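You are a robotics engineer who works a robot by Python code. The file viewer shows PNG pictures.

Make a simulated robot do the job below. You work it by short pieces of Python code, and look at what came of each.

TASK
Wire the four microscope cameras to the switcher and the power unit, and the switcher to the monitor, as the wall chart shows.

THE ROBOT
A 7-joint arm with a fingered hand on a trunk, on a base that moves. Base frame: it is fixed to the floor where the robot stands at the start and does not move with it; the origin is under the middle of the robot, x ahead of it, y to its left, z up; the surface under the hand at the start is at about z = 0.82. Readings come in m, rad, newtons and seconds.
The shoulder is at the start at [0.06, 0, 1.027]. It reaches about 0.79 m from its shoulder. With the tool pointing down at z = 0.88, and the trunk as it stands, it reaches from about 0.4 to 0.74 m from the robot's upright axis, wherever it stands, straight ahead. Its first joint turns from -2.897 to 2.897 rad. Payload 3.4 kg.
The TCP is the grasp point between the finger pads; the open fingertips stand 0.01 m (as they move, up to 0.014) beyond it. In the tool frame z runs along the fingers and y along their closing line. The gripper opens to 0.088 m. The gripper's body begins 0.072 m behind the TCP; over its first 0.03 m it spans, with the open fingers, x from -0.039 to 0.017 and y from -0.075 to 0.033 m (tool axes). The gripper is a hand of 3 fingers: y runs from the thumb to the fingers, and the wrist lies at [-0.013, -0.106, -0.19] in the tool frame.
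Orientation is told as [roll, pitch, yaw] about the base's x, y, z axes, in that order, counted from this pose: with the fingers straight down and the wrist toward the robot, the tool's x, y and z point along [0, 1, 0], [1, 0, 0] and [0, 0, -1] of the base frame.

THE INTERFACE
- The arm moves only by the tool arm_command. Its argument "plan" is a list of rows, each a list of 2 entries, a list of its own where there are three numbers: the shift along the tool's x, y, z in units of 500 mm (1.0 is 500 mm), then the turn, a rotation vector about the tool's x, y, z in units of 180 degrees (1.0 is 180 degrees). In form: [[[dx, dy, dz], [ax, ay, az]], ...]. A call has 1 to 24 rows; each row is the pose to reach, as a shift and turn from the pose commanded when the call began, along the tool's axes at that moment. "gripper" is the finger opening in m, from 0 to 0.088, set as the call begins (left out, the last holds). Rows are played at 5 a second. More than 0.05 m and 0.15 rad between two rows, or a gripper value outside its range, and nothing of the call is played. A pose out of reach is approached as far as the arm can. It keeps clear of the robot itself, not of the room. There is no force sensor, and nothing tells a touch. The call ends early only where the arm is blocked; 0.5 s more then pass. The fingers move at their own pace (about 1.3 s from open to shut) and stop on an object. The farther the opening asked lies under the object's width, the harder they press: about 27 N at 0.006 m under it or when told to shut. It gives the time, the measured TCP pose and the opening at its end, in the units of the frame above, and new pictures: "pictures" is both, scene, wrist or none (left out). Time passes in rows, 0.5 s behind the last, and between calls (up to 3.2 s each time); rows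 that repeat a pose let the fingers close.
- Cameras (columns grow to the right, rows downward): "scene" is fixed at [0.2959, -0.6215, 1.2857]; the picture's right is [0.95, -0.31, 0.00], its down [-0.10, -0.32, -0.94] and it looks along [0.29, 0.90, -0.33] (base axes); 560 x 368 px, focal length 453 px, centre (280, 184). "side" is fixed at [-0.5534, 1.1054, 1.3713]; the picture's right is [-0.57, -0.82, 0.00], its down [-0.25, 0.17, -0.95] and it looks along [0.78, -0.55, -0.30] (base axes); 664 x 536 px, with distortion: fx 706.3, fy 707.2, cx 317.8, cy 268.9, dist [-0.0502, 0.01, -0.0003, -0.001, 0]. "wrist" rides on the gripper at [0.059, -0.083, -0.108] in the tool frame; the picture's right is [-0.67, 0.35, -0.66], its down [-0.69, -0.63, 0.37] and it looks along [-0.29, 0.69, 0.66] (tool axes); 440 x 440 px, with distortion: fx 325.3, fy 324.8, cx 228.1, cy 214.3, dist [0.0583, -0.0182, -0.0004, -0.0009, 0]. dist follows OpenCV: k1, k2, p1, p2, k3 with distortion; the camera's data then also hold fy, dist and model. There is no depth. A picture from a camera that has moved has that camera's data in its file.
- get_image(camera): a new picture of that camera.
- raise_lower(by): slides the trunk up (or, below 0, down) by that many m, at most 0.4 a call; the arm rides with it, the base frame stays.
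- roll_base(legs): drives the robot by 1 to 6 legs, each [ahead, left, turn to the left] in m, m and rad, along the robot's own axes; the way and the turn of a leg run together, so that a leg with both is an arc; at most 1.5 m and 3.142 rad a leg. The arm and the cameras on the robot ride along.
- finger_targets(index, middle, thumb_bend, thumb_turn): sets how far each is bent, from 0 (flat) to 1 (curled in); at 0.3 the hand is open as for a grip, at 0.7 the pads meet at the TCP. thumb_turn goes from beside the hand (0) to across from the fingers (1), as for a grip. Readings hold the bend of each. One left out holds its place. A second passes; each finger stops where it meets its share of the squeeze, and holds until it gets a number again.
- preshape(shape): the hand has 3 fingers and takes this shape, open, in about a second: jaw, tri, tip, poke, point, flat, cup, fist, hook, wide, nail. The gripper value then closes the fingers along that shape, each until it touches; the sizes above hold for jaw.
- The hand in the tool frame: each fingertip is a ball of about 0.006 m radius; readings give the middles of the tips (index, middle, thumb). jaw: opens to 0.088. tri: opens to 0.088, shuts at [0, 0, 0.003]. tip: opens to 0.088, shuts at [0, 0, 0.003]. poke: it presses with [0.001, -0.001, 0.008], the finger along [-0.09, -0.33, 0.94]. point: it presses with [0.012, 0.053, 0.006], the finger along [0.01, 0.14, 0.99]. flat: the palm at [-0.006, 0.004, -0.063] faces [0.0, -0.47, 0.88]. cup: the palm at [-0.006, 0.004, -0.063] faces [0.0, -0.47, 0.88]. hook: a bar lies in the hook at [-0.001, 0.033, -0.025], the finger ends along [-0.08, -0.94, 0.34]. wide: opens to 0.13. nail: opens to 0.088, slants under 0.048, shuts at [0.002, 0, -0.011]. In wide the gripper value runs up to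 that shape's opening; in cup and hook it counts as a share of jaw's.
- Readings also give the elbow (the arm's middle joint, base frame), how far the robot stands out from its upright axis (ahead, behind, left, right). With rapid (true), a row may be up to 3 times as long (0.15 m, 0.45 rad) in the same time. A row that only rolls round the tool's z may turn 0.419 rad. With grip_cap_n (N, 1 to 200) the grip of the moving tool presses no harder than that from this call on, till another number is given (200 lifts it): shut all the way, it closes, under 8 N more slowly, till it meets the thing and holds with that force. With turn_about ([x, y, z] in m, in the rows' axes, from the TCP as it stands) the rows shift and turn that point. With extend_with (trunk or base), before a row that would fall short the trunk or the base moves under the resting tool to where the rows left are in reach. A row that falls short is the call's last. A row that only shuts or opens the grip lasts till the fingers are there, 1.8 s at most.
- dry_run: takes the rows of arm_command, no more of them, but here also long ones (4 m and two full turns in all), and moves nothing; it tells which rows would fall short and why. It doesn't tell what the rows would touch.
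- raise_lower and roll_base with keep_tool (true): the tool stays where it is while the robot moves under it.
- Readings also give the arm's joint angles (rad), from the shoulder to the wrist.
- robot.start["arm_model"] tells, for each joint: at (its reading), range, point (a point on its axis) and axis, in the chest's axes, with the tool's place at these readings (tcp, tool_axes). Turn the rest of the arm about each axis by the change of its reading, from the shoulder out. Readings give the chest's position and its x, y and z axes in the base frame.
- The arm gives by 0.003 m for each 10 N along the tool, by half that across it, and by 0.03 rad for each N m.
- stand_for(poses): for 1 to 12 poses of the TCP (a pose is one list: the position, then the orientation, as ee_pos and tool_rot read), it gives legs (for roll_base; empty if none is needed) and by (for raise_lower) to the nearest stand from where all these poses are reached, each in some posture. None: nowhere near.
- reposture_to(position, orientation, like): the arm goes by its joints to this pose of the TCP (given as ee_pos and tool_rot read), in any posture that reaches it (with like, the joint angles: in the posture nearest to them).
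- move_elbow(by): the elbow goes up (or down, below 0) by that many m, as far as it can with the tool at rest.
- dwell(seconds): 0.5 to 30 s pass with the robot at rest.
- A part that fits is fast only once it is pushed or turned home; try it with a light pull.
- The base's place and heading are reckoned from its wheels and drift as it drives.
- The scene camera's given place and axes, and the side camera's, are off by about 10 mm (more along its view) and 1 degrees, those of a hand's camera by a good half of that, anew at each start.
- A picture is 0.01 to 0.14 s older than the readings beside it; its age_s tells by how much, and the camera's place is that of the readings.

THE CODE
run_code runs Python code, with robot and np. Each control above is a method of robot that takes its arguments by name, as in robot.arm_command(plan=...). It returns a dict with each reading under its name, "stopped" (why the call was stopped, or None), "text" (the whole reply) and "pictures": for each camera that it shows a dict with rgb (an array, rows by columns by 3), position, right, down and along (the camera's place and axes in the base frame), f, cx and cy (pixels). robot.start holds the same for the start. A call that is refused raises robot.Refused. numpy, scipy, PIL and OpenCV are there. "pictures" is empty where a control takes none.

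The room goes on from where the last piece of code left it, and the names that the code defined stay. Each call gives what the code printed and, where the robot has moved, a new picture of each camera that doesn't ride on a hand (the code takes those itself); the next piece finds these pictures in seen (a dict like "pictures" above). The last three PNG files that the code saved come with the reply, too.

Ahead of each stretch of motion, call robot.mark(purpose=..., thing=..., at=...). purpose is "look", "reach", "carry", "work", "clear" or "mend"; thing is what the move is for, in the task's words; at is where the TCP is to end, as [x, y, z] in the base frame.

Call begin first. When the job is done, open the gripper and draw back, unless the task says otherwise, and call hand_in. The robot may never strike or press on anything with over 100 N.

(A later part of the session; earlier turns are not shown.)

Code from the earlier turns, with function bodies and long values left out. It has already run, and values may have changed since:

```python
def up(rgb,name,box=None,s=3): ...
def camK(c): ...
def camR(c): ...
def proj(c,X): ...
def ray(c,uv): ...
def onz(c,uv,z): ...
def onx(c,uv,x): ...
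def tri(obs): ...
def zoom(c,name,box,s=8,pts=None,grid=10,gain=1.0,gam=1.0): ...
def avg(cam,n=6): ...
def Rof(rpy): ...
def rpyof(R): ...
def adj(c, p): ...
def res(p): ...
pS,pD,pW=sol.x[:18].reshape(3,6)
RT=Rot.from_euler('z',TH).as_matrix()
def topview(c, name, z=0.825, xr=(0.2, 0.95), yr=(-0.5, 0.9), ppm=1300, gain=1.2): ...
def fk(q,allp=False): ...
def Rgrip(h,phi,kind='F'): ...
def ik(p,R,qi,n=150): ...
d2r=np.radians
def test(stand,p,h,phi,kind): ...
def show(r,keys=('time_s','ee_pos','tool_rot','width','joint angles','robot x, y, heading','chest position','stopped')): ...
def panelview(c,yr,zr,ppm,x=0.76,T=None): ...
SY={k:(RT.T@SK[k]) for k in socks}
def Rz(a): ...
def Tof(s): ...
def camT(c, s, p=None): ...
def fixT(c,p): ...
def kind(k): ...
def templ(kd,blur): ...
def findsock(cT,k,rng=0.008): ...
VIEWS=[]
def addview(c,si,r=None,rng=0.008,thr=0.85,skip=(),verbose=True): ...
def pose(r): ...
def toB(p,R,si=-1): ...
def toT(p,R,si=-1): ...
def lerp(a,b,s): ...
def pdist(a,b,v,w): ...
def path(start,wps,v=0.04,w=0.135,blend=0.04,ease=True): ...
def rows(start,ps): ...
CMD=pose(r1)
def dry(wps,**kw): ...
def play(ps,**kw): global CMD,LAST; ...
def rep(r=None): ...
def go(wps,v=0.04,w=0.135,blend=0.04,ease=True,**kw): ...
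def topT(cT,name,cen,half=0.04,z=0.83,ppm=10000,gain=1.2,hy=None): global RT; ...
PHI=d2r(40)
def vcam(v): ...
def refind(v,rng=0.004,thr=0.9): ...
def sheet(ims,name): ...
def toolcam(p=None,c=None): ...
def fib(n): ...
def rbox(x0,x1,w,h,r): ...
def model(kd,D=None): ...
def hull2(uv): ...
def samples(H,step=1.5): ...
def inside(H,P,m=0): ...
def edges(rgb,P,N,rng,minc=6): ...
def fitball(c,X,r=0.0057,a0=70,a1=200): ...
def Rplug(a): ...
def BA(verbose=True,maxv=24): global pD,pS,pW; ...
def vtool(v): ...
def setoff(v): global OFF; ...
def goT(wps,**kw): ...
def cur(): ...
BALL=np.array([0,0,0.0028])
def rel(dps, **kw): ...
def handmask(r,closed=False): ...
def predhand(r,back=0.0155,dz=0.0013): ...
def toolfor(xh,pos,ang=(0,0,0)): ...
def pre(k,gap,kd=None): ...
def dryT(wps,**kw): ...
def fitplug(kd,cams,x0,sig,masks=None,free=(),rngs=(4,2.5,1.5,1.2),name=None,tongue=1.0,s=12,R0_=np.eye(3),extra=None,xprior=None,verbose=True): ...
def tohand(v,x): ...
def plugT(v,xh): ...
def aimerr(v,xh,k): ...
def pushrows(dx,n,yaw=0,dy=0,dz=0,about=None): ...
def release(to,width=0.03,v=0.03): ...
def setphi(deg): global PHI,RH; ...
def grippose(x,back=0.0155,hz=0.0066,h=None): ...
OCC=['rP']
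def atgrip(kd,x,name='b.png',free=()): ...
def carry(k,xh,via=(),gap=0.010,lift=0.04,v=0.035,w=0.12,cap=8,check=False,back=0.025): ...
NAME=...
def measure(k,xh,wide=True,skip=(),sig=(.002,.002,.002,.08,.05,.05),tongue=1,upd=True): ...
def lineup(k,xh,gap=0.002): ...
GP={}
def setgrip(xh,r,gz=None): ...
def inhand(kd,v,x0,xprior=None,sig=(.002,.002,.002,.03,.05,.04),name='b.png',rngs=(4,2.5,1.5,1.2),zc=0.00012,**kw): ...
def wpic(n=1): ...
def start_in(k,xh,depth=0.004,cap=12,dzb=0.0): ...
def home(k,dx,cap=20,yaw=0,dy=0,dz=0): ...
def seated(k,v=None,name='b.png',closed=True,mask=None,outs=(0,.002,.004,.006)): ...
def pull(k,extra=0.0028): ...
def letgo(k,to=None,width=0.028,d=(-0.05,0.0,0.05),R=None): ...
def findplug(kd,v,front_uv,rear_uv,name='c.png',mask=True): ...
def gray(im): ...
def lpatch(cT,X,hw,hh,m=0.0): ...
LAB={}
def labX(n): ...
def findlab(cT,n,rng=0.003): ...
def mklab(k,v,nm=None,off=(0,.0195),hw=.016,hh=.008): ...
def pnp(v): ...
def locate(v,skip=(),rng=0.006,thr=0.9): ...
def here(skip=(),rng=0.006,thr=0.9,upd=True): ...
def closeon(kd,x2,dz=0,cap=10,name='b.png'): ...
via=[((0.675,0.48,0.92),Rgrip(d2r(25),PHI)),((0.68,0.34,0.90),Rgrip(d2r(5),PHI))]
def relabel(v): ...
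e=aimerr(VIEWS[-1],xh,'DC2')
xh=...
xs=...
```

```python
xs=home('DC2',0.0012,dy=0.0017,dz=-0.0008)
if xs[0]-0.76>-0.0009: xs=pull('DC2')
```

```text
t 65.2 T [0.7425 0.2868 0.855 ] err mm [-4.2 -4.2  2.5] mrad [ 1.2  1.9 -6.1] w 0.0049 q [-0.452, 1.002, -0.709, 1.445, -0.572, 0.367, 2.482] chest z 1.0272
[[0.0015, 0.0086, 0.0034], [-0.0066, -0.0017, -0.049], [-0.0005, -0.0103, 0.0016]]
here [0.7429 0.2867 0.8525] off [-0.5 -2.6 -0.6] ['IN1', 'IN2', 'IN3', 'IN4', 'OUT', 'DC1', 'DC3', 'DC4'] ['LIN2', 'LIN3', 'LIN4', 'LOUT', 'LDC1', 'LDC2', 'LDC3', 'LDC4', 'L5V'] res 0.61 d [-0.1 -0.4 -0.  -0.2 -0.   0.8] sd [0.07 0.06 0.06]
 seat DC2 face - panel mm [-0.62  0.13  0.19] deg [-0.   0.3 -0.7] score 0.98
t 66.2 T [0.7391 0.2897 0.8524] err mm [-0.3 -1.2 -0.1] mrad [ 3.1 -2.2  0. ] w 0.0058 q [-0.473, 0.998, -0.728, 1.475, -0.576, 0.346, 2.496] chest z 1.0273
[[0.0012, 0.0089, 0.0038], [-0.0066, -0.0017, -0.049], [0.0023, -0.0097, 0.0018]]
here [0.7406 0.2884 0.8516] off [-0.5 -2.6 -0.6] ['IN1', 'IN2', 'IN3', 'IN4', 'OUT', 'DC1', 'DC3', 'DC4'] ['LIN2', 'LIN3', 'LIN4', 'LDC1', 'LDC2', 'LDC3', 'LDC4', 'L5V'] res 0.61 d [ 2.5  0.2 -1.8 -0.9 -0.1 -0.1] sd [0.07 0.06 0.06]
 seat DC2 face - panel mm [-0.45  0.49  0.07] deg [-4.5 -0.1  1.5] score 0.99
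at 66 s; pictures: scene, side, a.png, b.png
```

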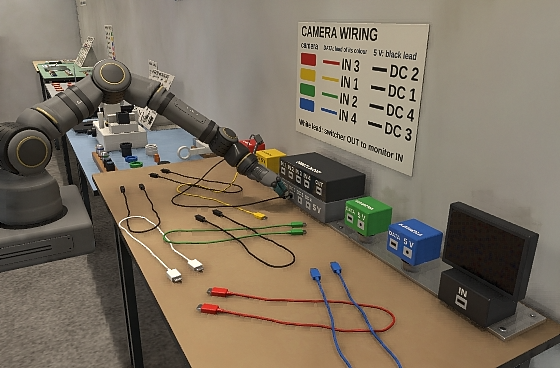

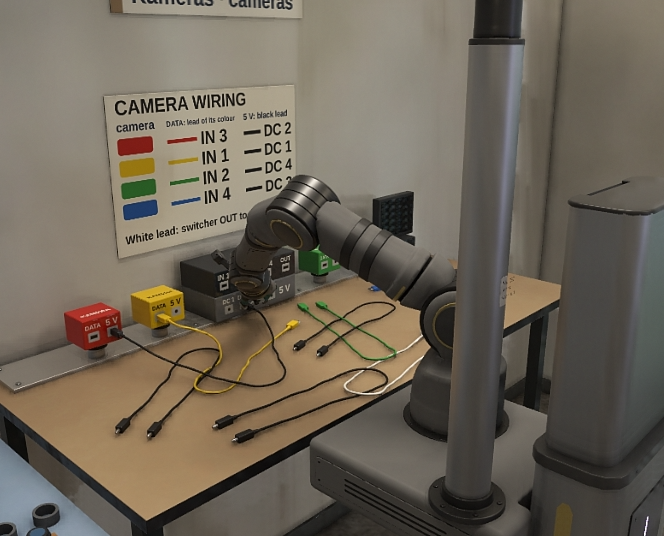

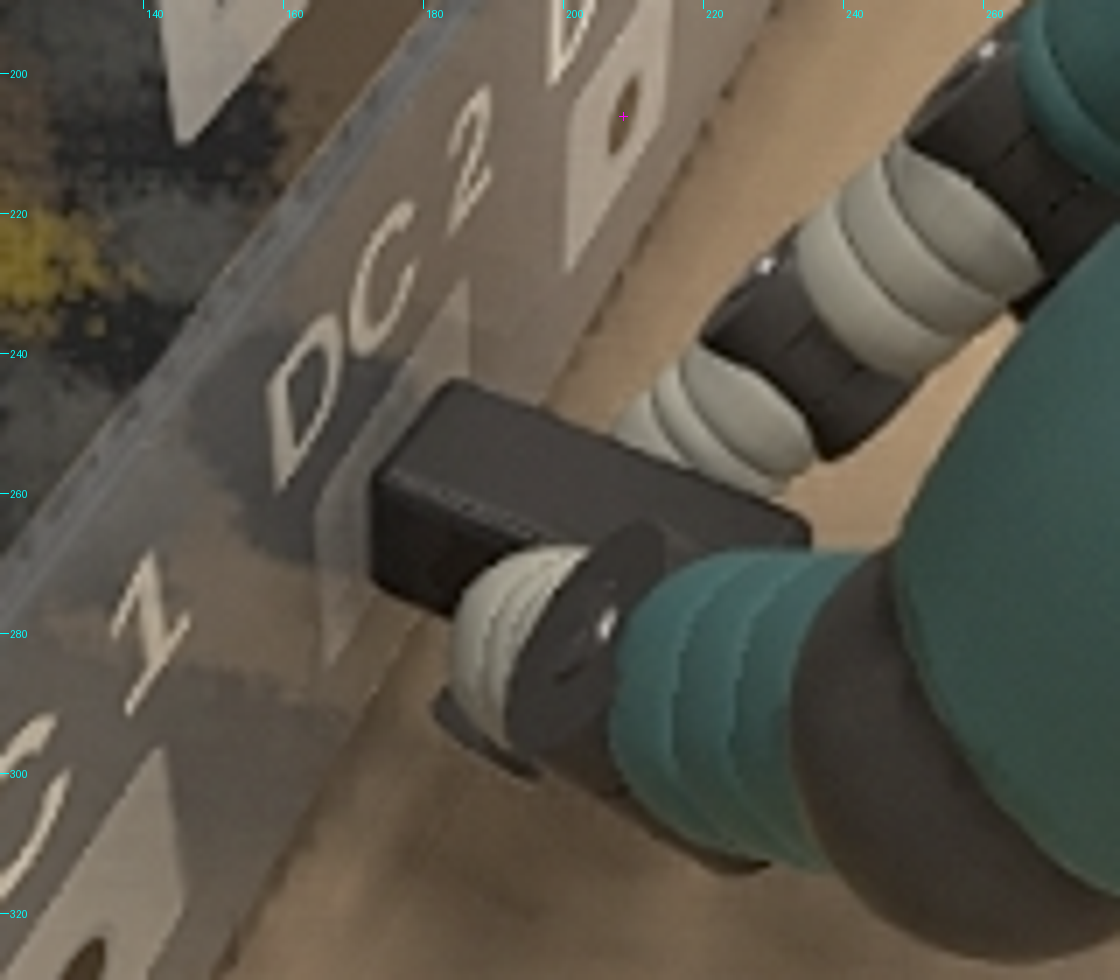

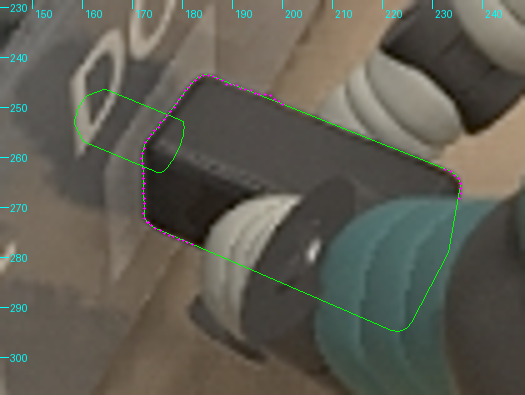

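```python
for i in (14,27,28,29): print(i,locate(VIEWS[i],skip=('rP','yD') if i>14 else ('rP',)),list(VIEWS[i]['o']),list(VIEWS[i]['l']))
vs=[VIEWS[i] for i in(27,29)]
x,ims=fitplug('usb',[vcam(v) for v in vs],np.r_[SY['yD'],0,0,0],[.002,.002,.002,.1,.1,.1],[handmask(v['r']) for v in vs],tongue=0,rngs=(2.5,1.5,1.2),name='a.png');print((x[:3]-SY['yD'])*1e3)
vs=[VIEWS[i] for i in(14,29)]
x,ims=fitplug('dc',[vcam(v) for v in vs],np.r_[SY['rP'],0,0,0],[.002,.002,.002,.1,.1,.1],[handmask(v['r']) for v in vs],tongue=0,rngs=(2.5,1.5,1.2),name='b.png');print((x[:3]-SY['rP'])*1e3)
```

```text
14 (np.float64(0.28654972239738186), array([0.2819, 0.2556, 0.1481])) ['rD', 'yD', 'yP', 'IN1', 'IN2', 'DC1'] ['LrP', 'LyD', 'LyP']
27 (np.float64(0.35220320559284346), array([0.252 , 0.2445, 0.3215])) ['yP', 'IN1', 'IN2', 'IN3', 'IN4', 'OUT', 'DC1', 'DC2', 'DC3', 'DC4', 'gD'] ['LyD', 'LyP', 'LIN1', 'LIN2', 'LIN3', 'LOUT', 'LDC1', 'LDC2', 'LDC3', 'LDC4', 'LgD', 'L5V']
28 (np.float64(0.163618441252936), array([0.3331, 0.2785, 0.1928])) ['yP'] ['LrP', 'LyD', 'LyP']
29 (np.float64(0.16434334675574291), array([0.3333, 0.2785, 0.1928])) ['yP'] ['LrP', 'LyD', 'LyP']
plug [0.7593 0.4972 0.8822] deg [-3.1 -1.6  1.6] {} sd [0.15 0.13 0.09] [0.4 0.3 0.5] n 226 med px 0.13
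[-0.7132  0.3252 -0.1407]
plug [0.76   0.5989 0.8823] deg [0.3 0.4 0.6] {} sd [0.07 0.06 0.06] [0.2 0.3 0.4] n 282 med px 0.19
[0.0012 0.0218 0.0151]
at 66 s; pictures: a.png, b.png
```

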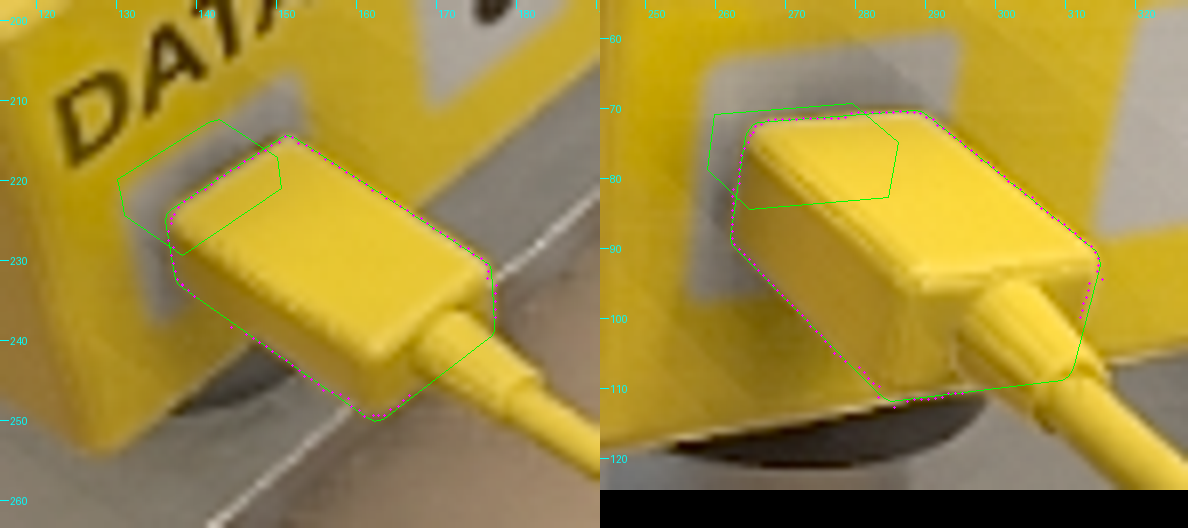

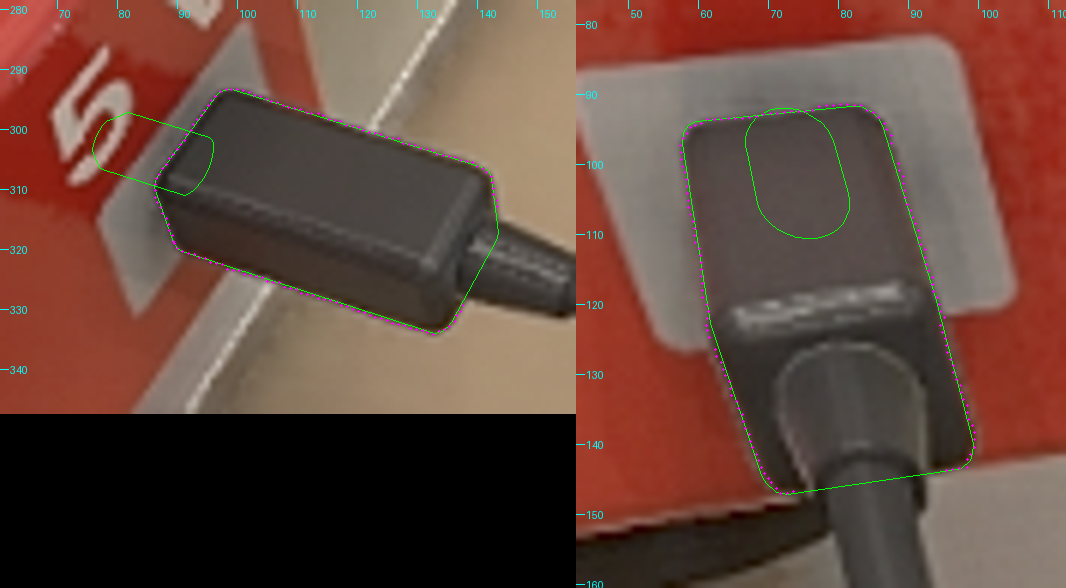

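```python
robot.mark(purpose='work',thing='press home: '+NAME['DC2'],at=(CMD[0]+RT@np.array([.009,0,0])).tolist())
xs=home('DC2',0.0093,dy=0.0005,dz=-0.0003,cap=25)
```

```text
t 67.6 T [0.7429 0.2891 0.8535] err mm [-5.8 -2.3  1.3] mrad [-0.8  1.9 -4.1] w 0.0047 q [-0.45, 1.007, -0.707, 1.438, -0.567, 0.37, 2.477] chest z 1.0283
[[0.0009, 0.008, 0.0035], [-0.0066, -0.0017, -0.049], [0.0009, -0.0102, 0.0018]]
here [0.7435 0.2878 0.8523] off [-0.5 -2.6 -0.6] ['IN1', 'IN2', 'IN3', 'IN4', 'OUT', 'DC1', 'DC3', 'DC4'] ['LIN2', 'LIN3', 'LIN4', 'LOUT', 'LDC1', 'LDC2', 'LDC3', 'LDC4', 'L5V'] res 0.62 d [ 1.4  0.4 -0.3  0.5  0.7  0.4] sd [0.07 0.06 0.06]
 seat DC2 face - panel mm [-0.16  0.22 -0.02] deg [-2.1 -0.2  0.4] score 0.97
at 68 s; pictures: scene, side, a.png, b.png
```

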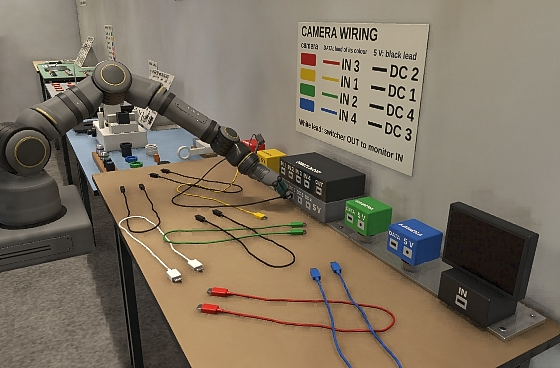

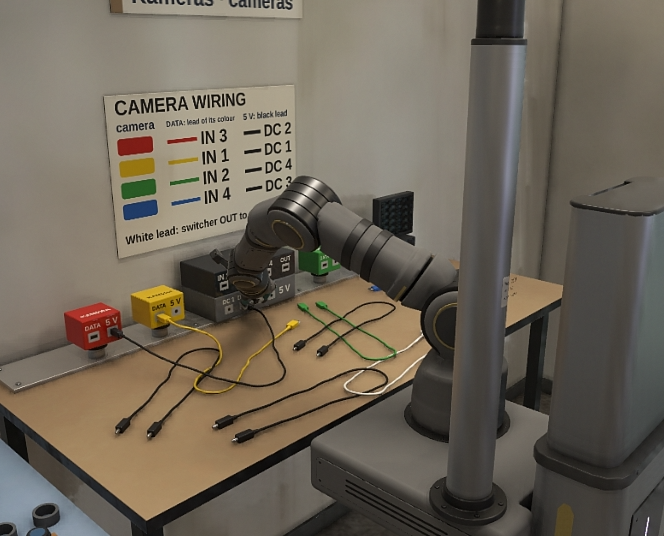

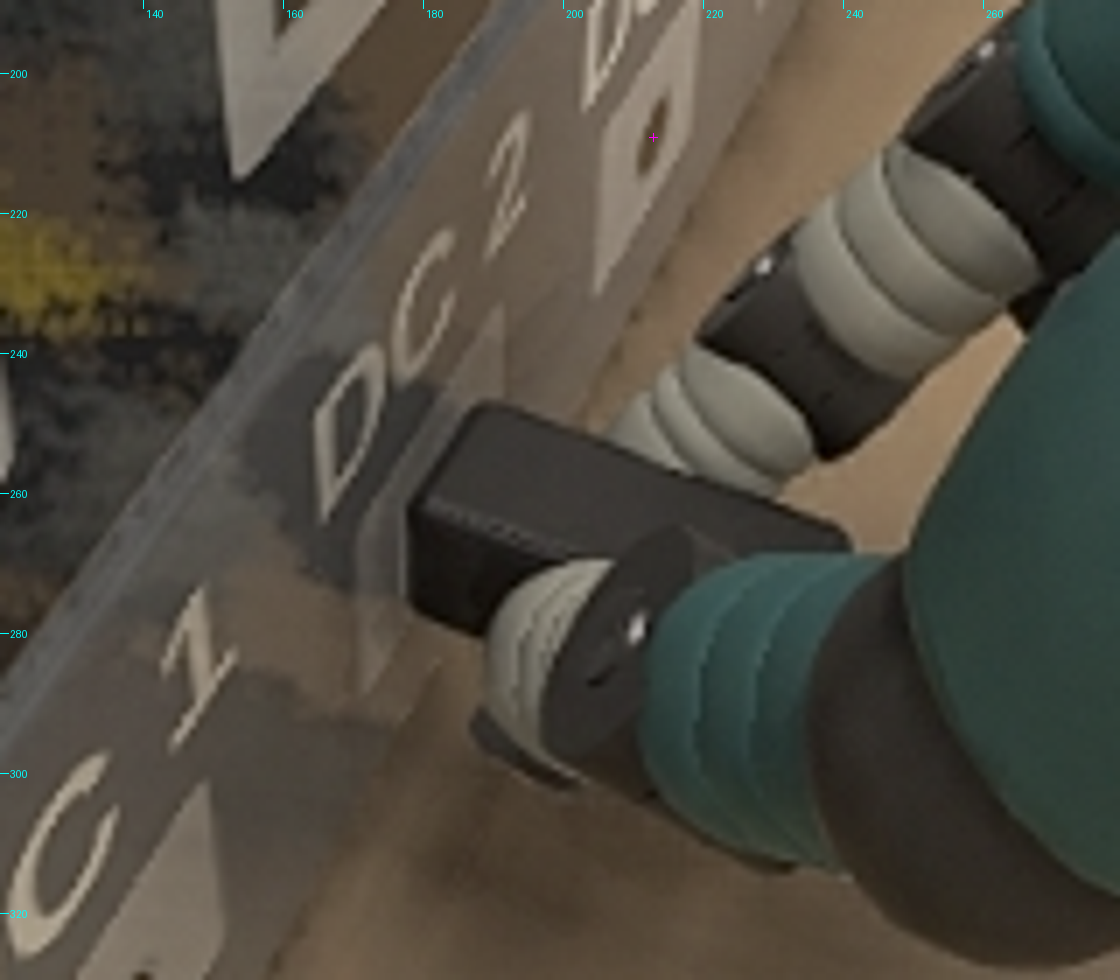

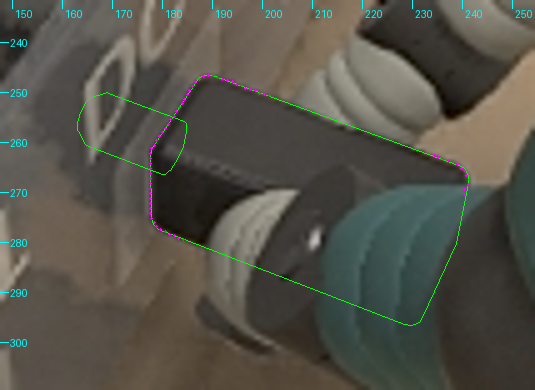

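```python
def pull(k,extra=0.0028,dy=-0.002,dz=0.0008):
    v=VIEWS[-1];e=(vtool(v)[0]-cur()[0])[0];d=min(0,e)-extra
    robot.mark(purpose='work',thing='light pull: '+NAME[k],at=(CMD[0]+RT@np.array([d,0,0])).tolist())
    r=rel([(d/2,dy/2,dz/2),(d,dy,dz)],grip_cap_n=12);print(r['fingertips'])
    v=here(thr=0.9,skip=OCC+[k],upd=False);zoom(v['c'],'a.png',(120,190,280,330),7,pts=list(v['o'].values()),grid=20,gam=0.8);return seated(k,outs=(0,.002,.004))
xs=pull('DC2',extra=0.0035)
if xs[0]-0.76>-0.0006: v=letgo('DC2',width=0.026,d=(-0.06,0.03,0.06))
```

```text
t 68.6 T [0.7415 0.2883 0.8525] err mm [ 1.  -1.2 -0.5] mrad [ 2.2  0.9 -0. ] w 0.0061 q [-0.468, 0.998, -0.724, 1.47, -0.571, 0.347, 2.489] chest z 1.0273
[[0.0033, 0.0079, 0.0046], [-0.0066, -0.0017, -0.049], [0.003, -0.0111, 0.0018]]
here [0.7401 0.2869 0.8514] off [-0.5 -2.6 -0.6] ['IN1', 'IN2', 'IN3', 'IN4', 'OUT', 'DC1', 'DC3', 'DC4'] ['LIN2', 'LIN3', 'LIN4', 'LDC1', 'LDC2', 'LDC3', 'LDC4', 'L5V'] res 0.64 d [ 0.6  0.9  0.6  0.4 -0.2  0.2] sd [0.07 0.06 0.06]
 seat DC2 face - panel mm [-0.26  0.09  0.21] deg [-0.7  1.7 -1.5] score 0.97
t 71.3 T [0.6794 0.3181 0.9127] err mm [-1.2 -1.4 -0.3] mrad [ 2.2 -1.1 -1. ] w 0.0264 q [-0.759, 0.731, -0.906, 1.806, -0.632, 0.361, 2.512] chest z 1.0283
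here [0.6798 0.3175 0.9123] off [-0.7 -2.  -0.6] ['IN1', 'IN2', 'IN3', 'IN4', 'OUT', 'DC1', 'DC3', 'DC4', 'gD', 'gP'] ['LIN2', 'LIN3', 'LIN4', 'LOUT', 'LDC1', 'LDC2', 'LDC3', 'LDC4', 'L5V'] res 0.41 d [-1.9 -1.6  1.  -0.5 -0.3  0.5] sd [0.18 0.14 0.12]
 seat DC2 face - panel mm [-0.25  0.28  0.11] deg [-2.6  0.3  1. ] score 0.89
at 71 s; pictures: scene, side, a.png, b.png
```

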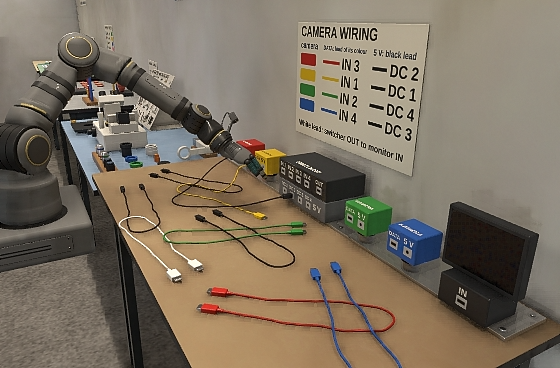

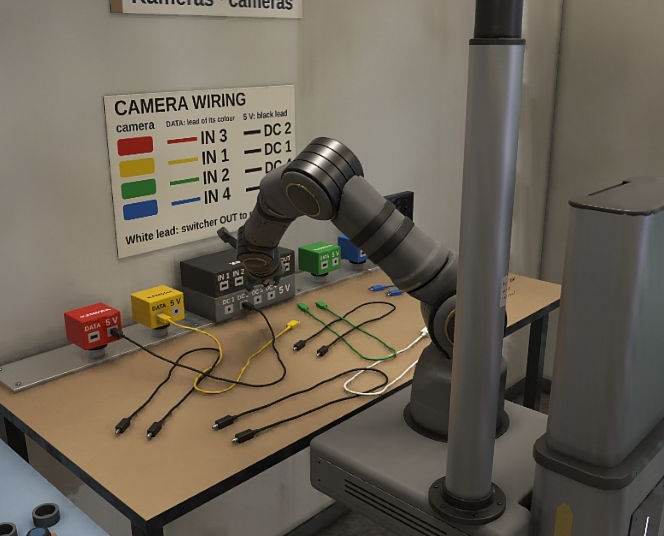

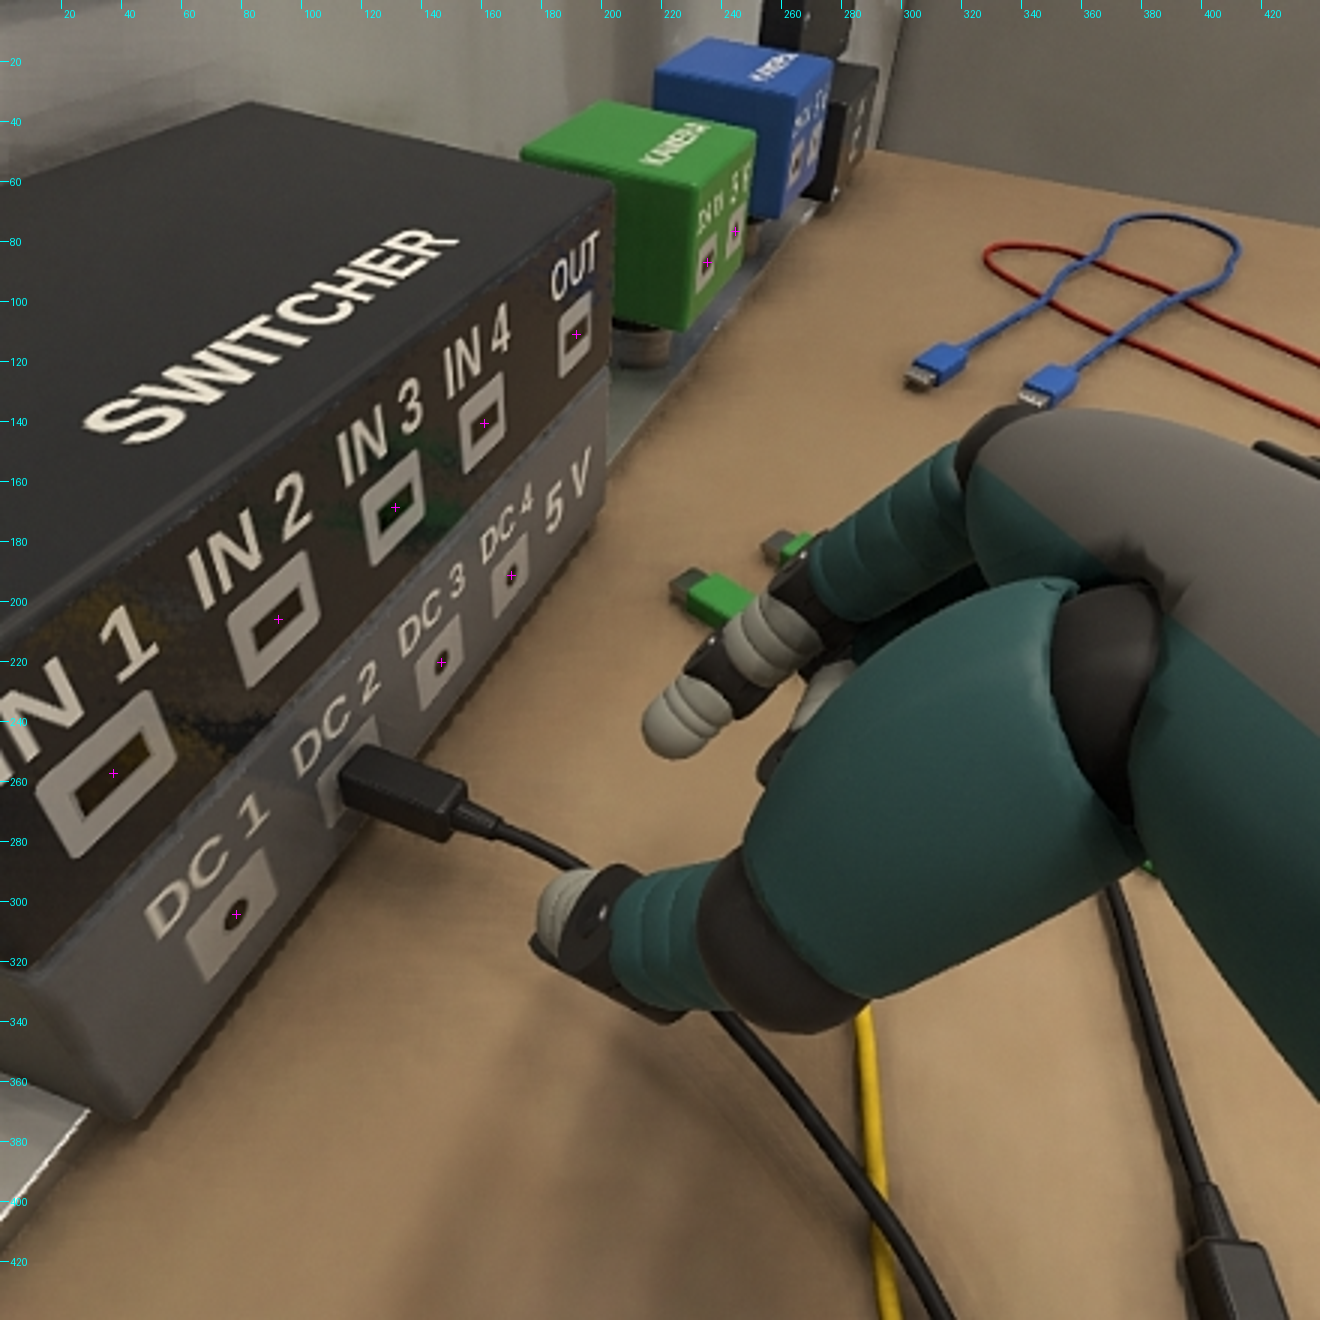

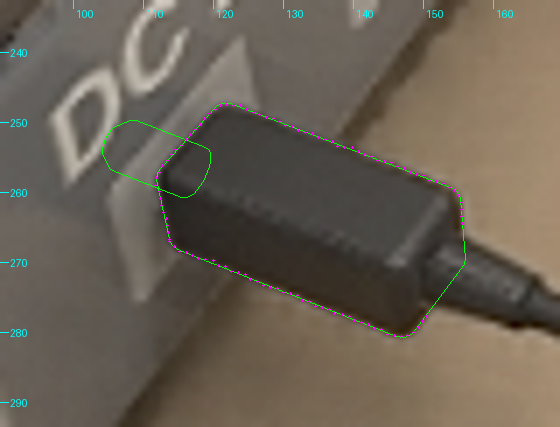

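```python
Rg=Rgrip(0,PHI);G=(np.array([0.7593-0.017,0.4975,0.8822])-Rg@BALL,Rg)
wps=[((0.69,0.43,0.935),Rg),(G[0]-0.035*Rg[:,2],Rg),G];dryT(wps,v=0.035,blend=0.02)
robot.mark(purpose='reach',thing='yellow plug in yellow camera DATA, to press it home',at=toB(*G)[0].tolist())
r=goT(wps,v=0.035,blend=0.02,gripper=0.032)
v=here(skip=OCC);xs=seated('yD',closed=False,outs=(0,.001))
p,R=vtool(v);print(((p+np.array(r['fingertips'])[[0,2]]@R.T-SY['yD'])*1e3).round(1))
zoom(v['c'],'a.png',(60,60,380,380),3.5,pts=list(v['o'].values()),grid=20,gam=0.8)
```

```text
8 every row is in reach
fingertips at the last pose, as now bent (base frame): [[0.643, 0.61, 0.882], [0.605, 0.625, 0.91], [0.635, 0.648, 0.883]]
t 73.4 T [0.741  0.4977 0.8848] err mm [-0.2 -1.8 -0.1] mrad [-2.4  5.9 -6.3] w 0.031 q [-0.815, 1.019, -0.698, 1.274, -0.469, 0.766, 2.618] chest z 1.0279
here [0.7404 0.497  0.8845] off [-0.8 -2.5 -0.4] ['yP', 'IN1', 'IN2', 'DC1'] ['LyD', 'LyP', 'LIN1'] res 0.27 d [-1.   0.6 -0.4 -0.4  0.3  0.8] sd [0.22 0.19 0.37]
 seat yD face - panel mm [-0.35 -0.1  -0.31] deg [ 0.4 -3.8  6.3] score 0.85
[[-16.8 -22.   -0.7]
 [-18.1  23.5   0.3]]
at 73 s; pictures: scene, side, b.png, a.png
```

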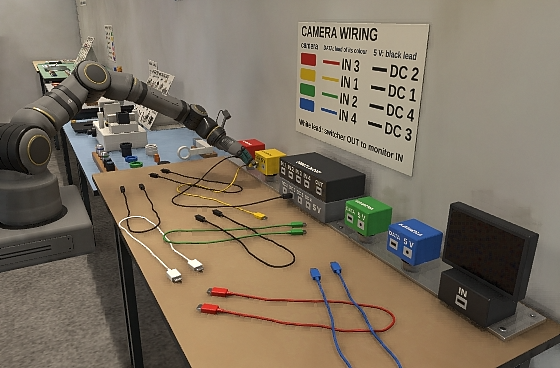

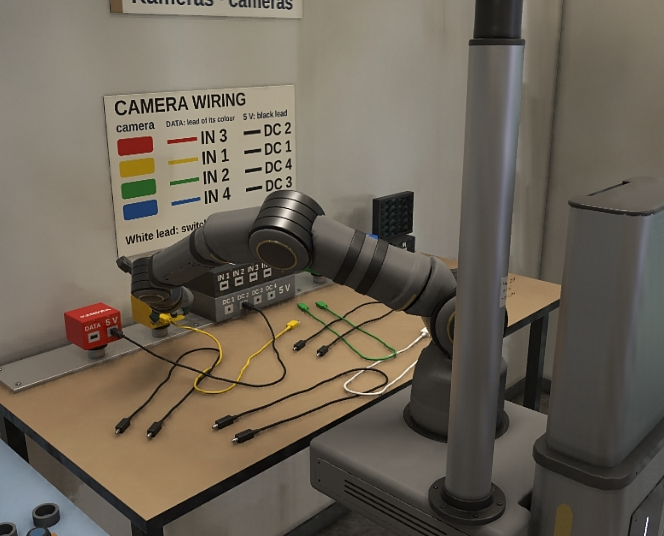

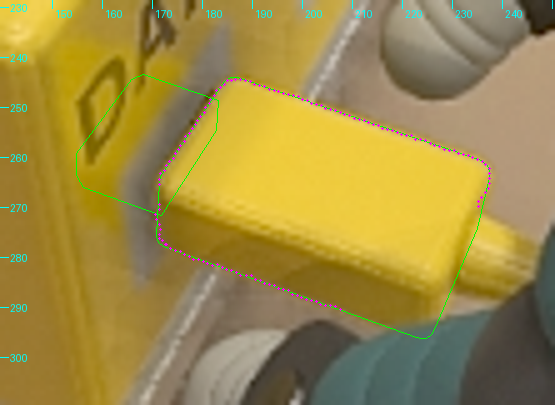

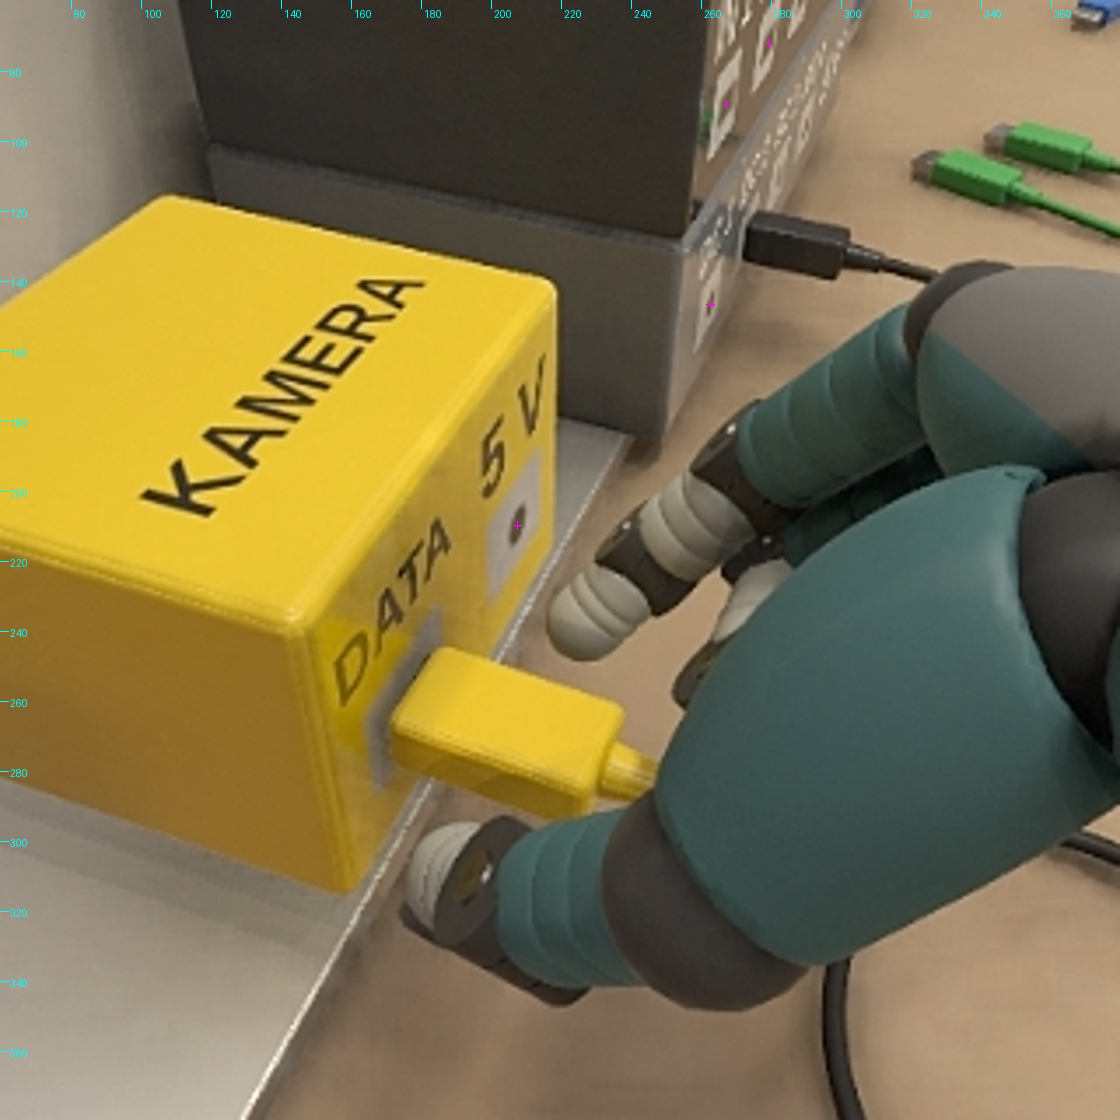

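```python
robot.mark(purpose='work',thing='press home: '+NAME['yD'],at=(CMD[0]+RT@np.array([.005,0,0])).tolist())
r=play([CMD]+[(CMD[0]+RT@np.array(d),CMD[1]) for d in [(0.003,0.0005,-0.0002),(0.0062,0.0012,-0.0004)]],gripper=0.0,grip_cap_n=25);rep()
v=here(skip=OCC,upd=False);xs=seated('yD',outs=(0,.001))
xs=pull('yD',extra=0.0035,dy=-0.0015,dz=0.0004)
```

```text
t 75.5 T [0.7434 0.4979 0.8854] err mm [-4.  -2.8  0.9] mrad [-3.4  6.9 -9.3] w 0.0081 q [-0.801, 1.033, -0.691, 1.241, -0.463, 0.784, 2.608] chest z 1.026
here [0.7427 0.4974 0.8849] off [-0.8 -2.5 -0.4] ['yP', 'IN1'] ['LyD', 'LyP', 'LIN1'] res 0.34 d [-1.7 -0.9 -0.6 -0.6  0.4  0.6] sd [0.28 0.25 0.45]
 seat yD face - panel mm [ 0.03  0.28 -0.07] deg [-0.1 -2.2  4.9] score 0.86
t 76.5 T [0.7405 0.4975 0.8835] err mm [ 0.6 -1.7 -1.4] mrad [-2.4  6.9 -7.3] w 0.0093 q [-0.819, 1.019, -0.702, 1.279, -0.469, 0.763, 2.62] chest z 1.0264
[[0.0022, 0.0105, 0.0039], [-0.0069, -0.0014, -0.0501], [0.0026, -0.0131, 0.0023]]
here [0.74   0.4964 0.8837] off [-0.8 -2.5 -0.4] ['yP', 'IN1', 'IN2', 'DC1'] ['LyD', 'LyP', 'LIN1'] res 0.28 d [ 0.8  0.2 -1.4 -0.3 -0.4  0.2] sd [0.21 0.19 0.35]
 seat yD face - panel mm [ 0.15  0.16 -0.2 ] deg [ 0.4 -2.5  5.3] score 0.87
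at 77 s; pictures: scene, side, a.png, b.png
```

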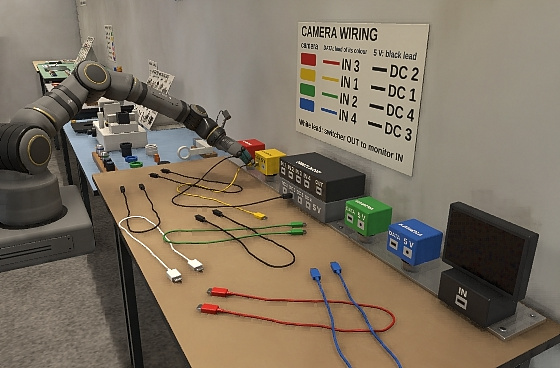

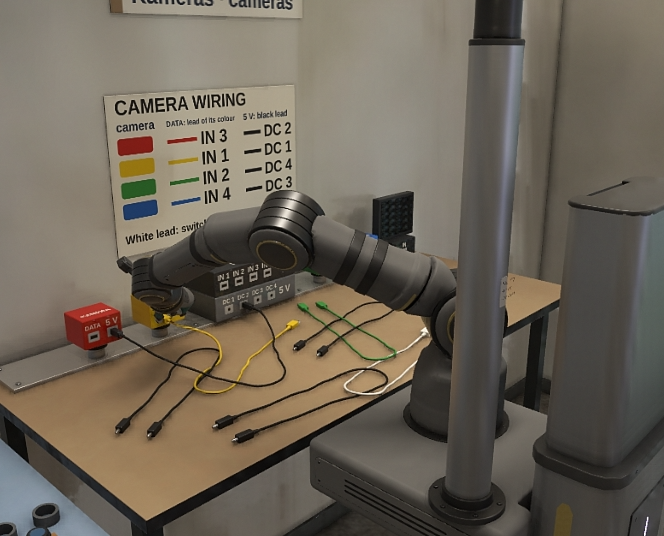

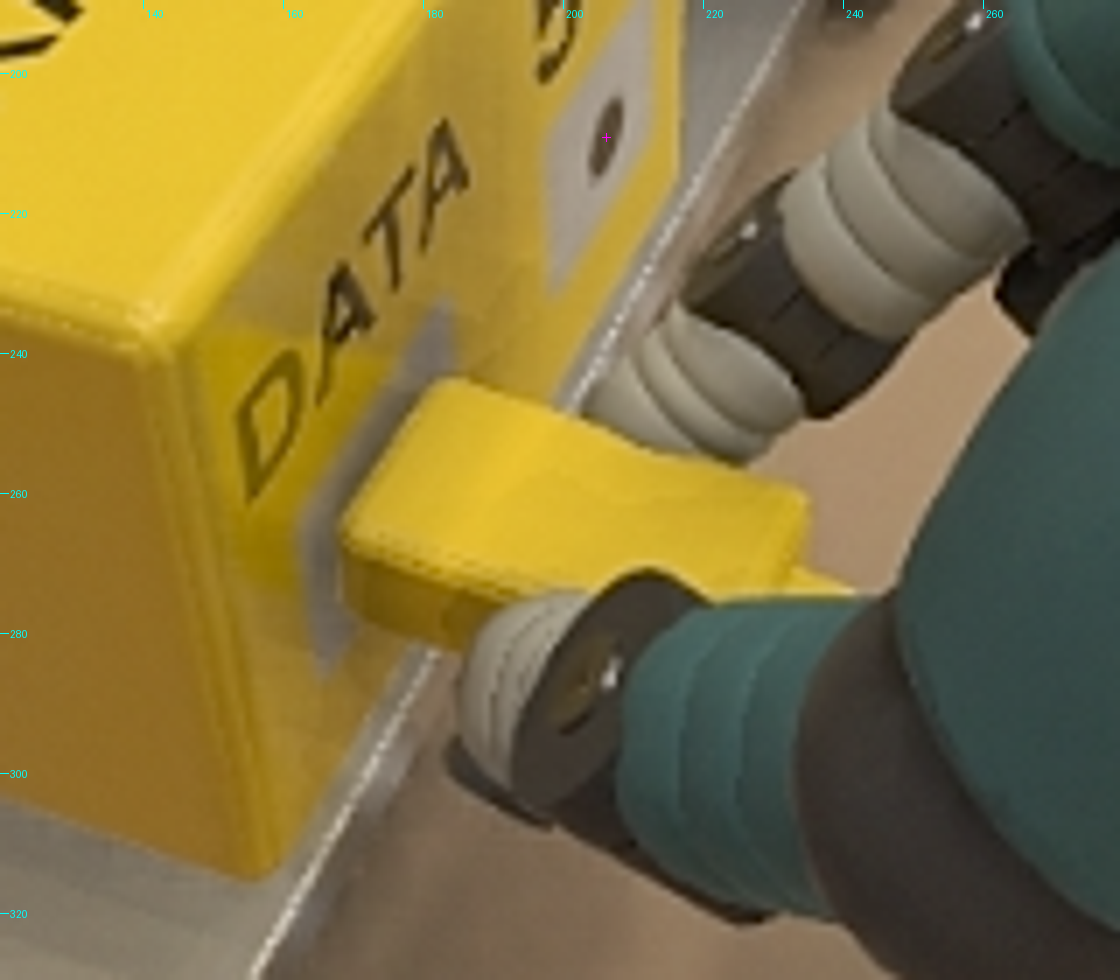

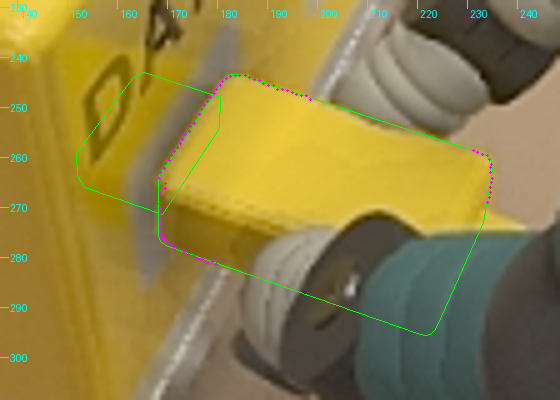

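```python
v=letgo('yD',width=0.032,d=(-0.08,0.04,0.075),R=Rgrip(d2r(25),PHI))
def plan(name='c.png',cam='side',xr=(0.3,0.8),yr=(-0.38,0.8),ppm=1500):
    c=robot.get_image(camera=cam)['pictures'][cam];c=fixT(c,pD if cam=='side' else pS)
    return topT(c,name,((xr[0]+xr[1])/2,(yr[0]+yr[1])/2),(xr[1]-xr[0])/2,0.826,ppm,hy=(yr[1]-yr[0])/2)
plan(yr=(0.0,0.8),ppm=2200)
```

```text
t 79.2 T [0.6595 0.5382 0.9586] err mm [-0.4 -1.  -1.3] mrad [-5.   0.8 -3.4] w 0.0329 q [-1.248, 0.545, -0.965, 1.902, -0.798, 0.367, 2.58] chest z 1.0261
here [0.6598 0.5375 0.9583] off [-0.2 -1.7 -1.6] ['yP', 'IN1', 'IN2', 'IN3', 'IN4', 'OUT', 'gD', 'gP'] ['LyD', 'LyP', 'LIN1', 'LIN2', 'LIN3', 'LIN4', 'LOUT', 'LDC1', 'LgP', 'L5V'] res 0.4 d [ 0.4  0.3  0.4 -1.2  0.5 -0.1] sd [0.24 0.35 0.33]
 seat yD face - panel mm [-0.46  0.16 -0.19] deg [-1.   1.2  0.8] score 0.8
at 79 s; pictures: scene, side, a.png, b.png, c.png
```

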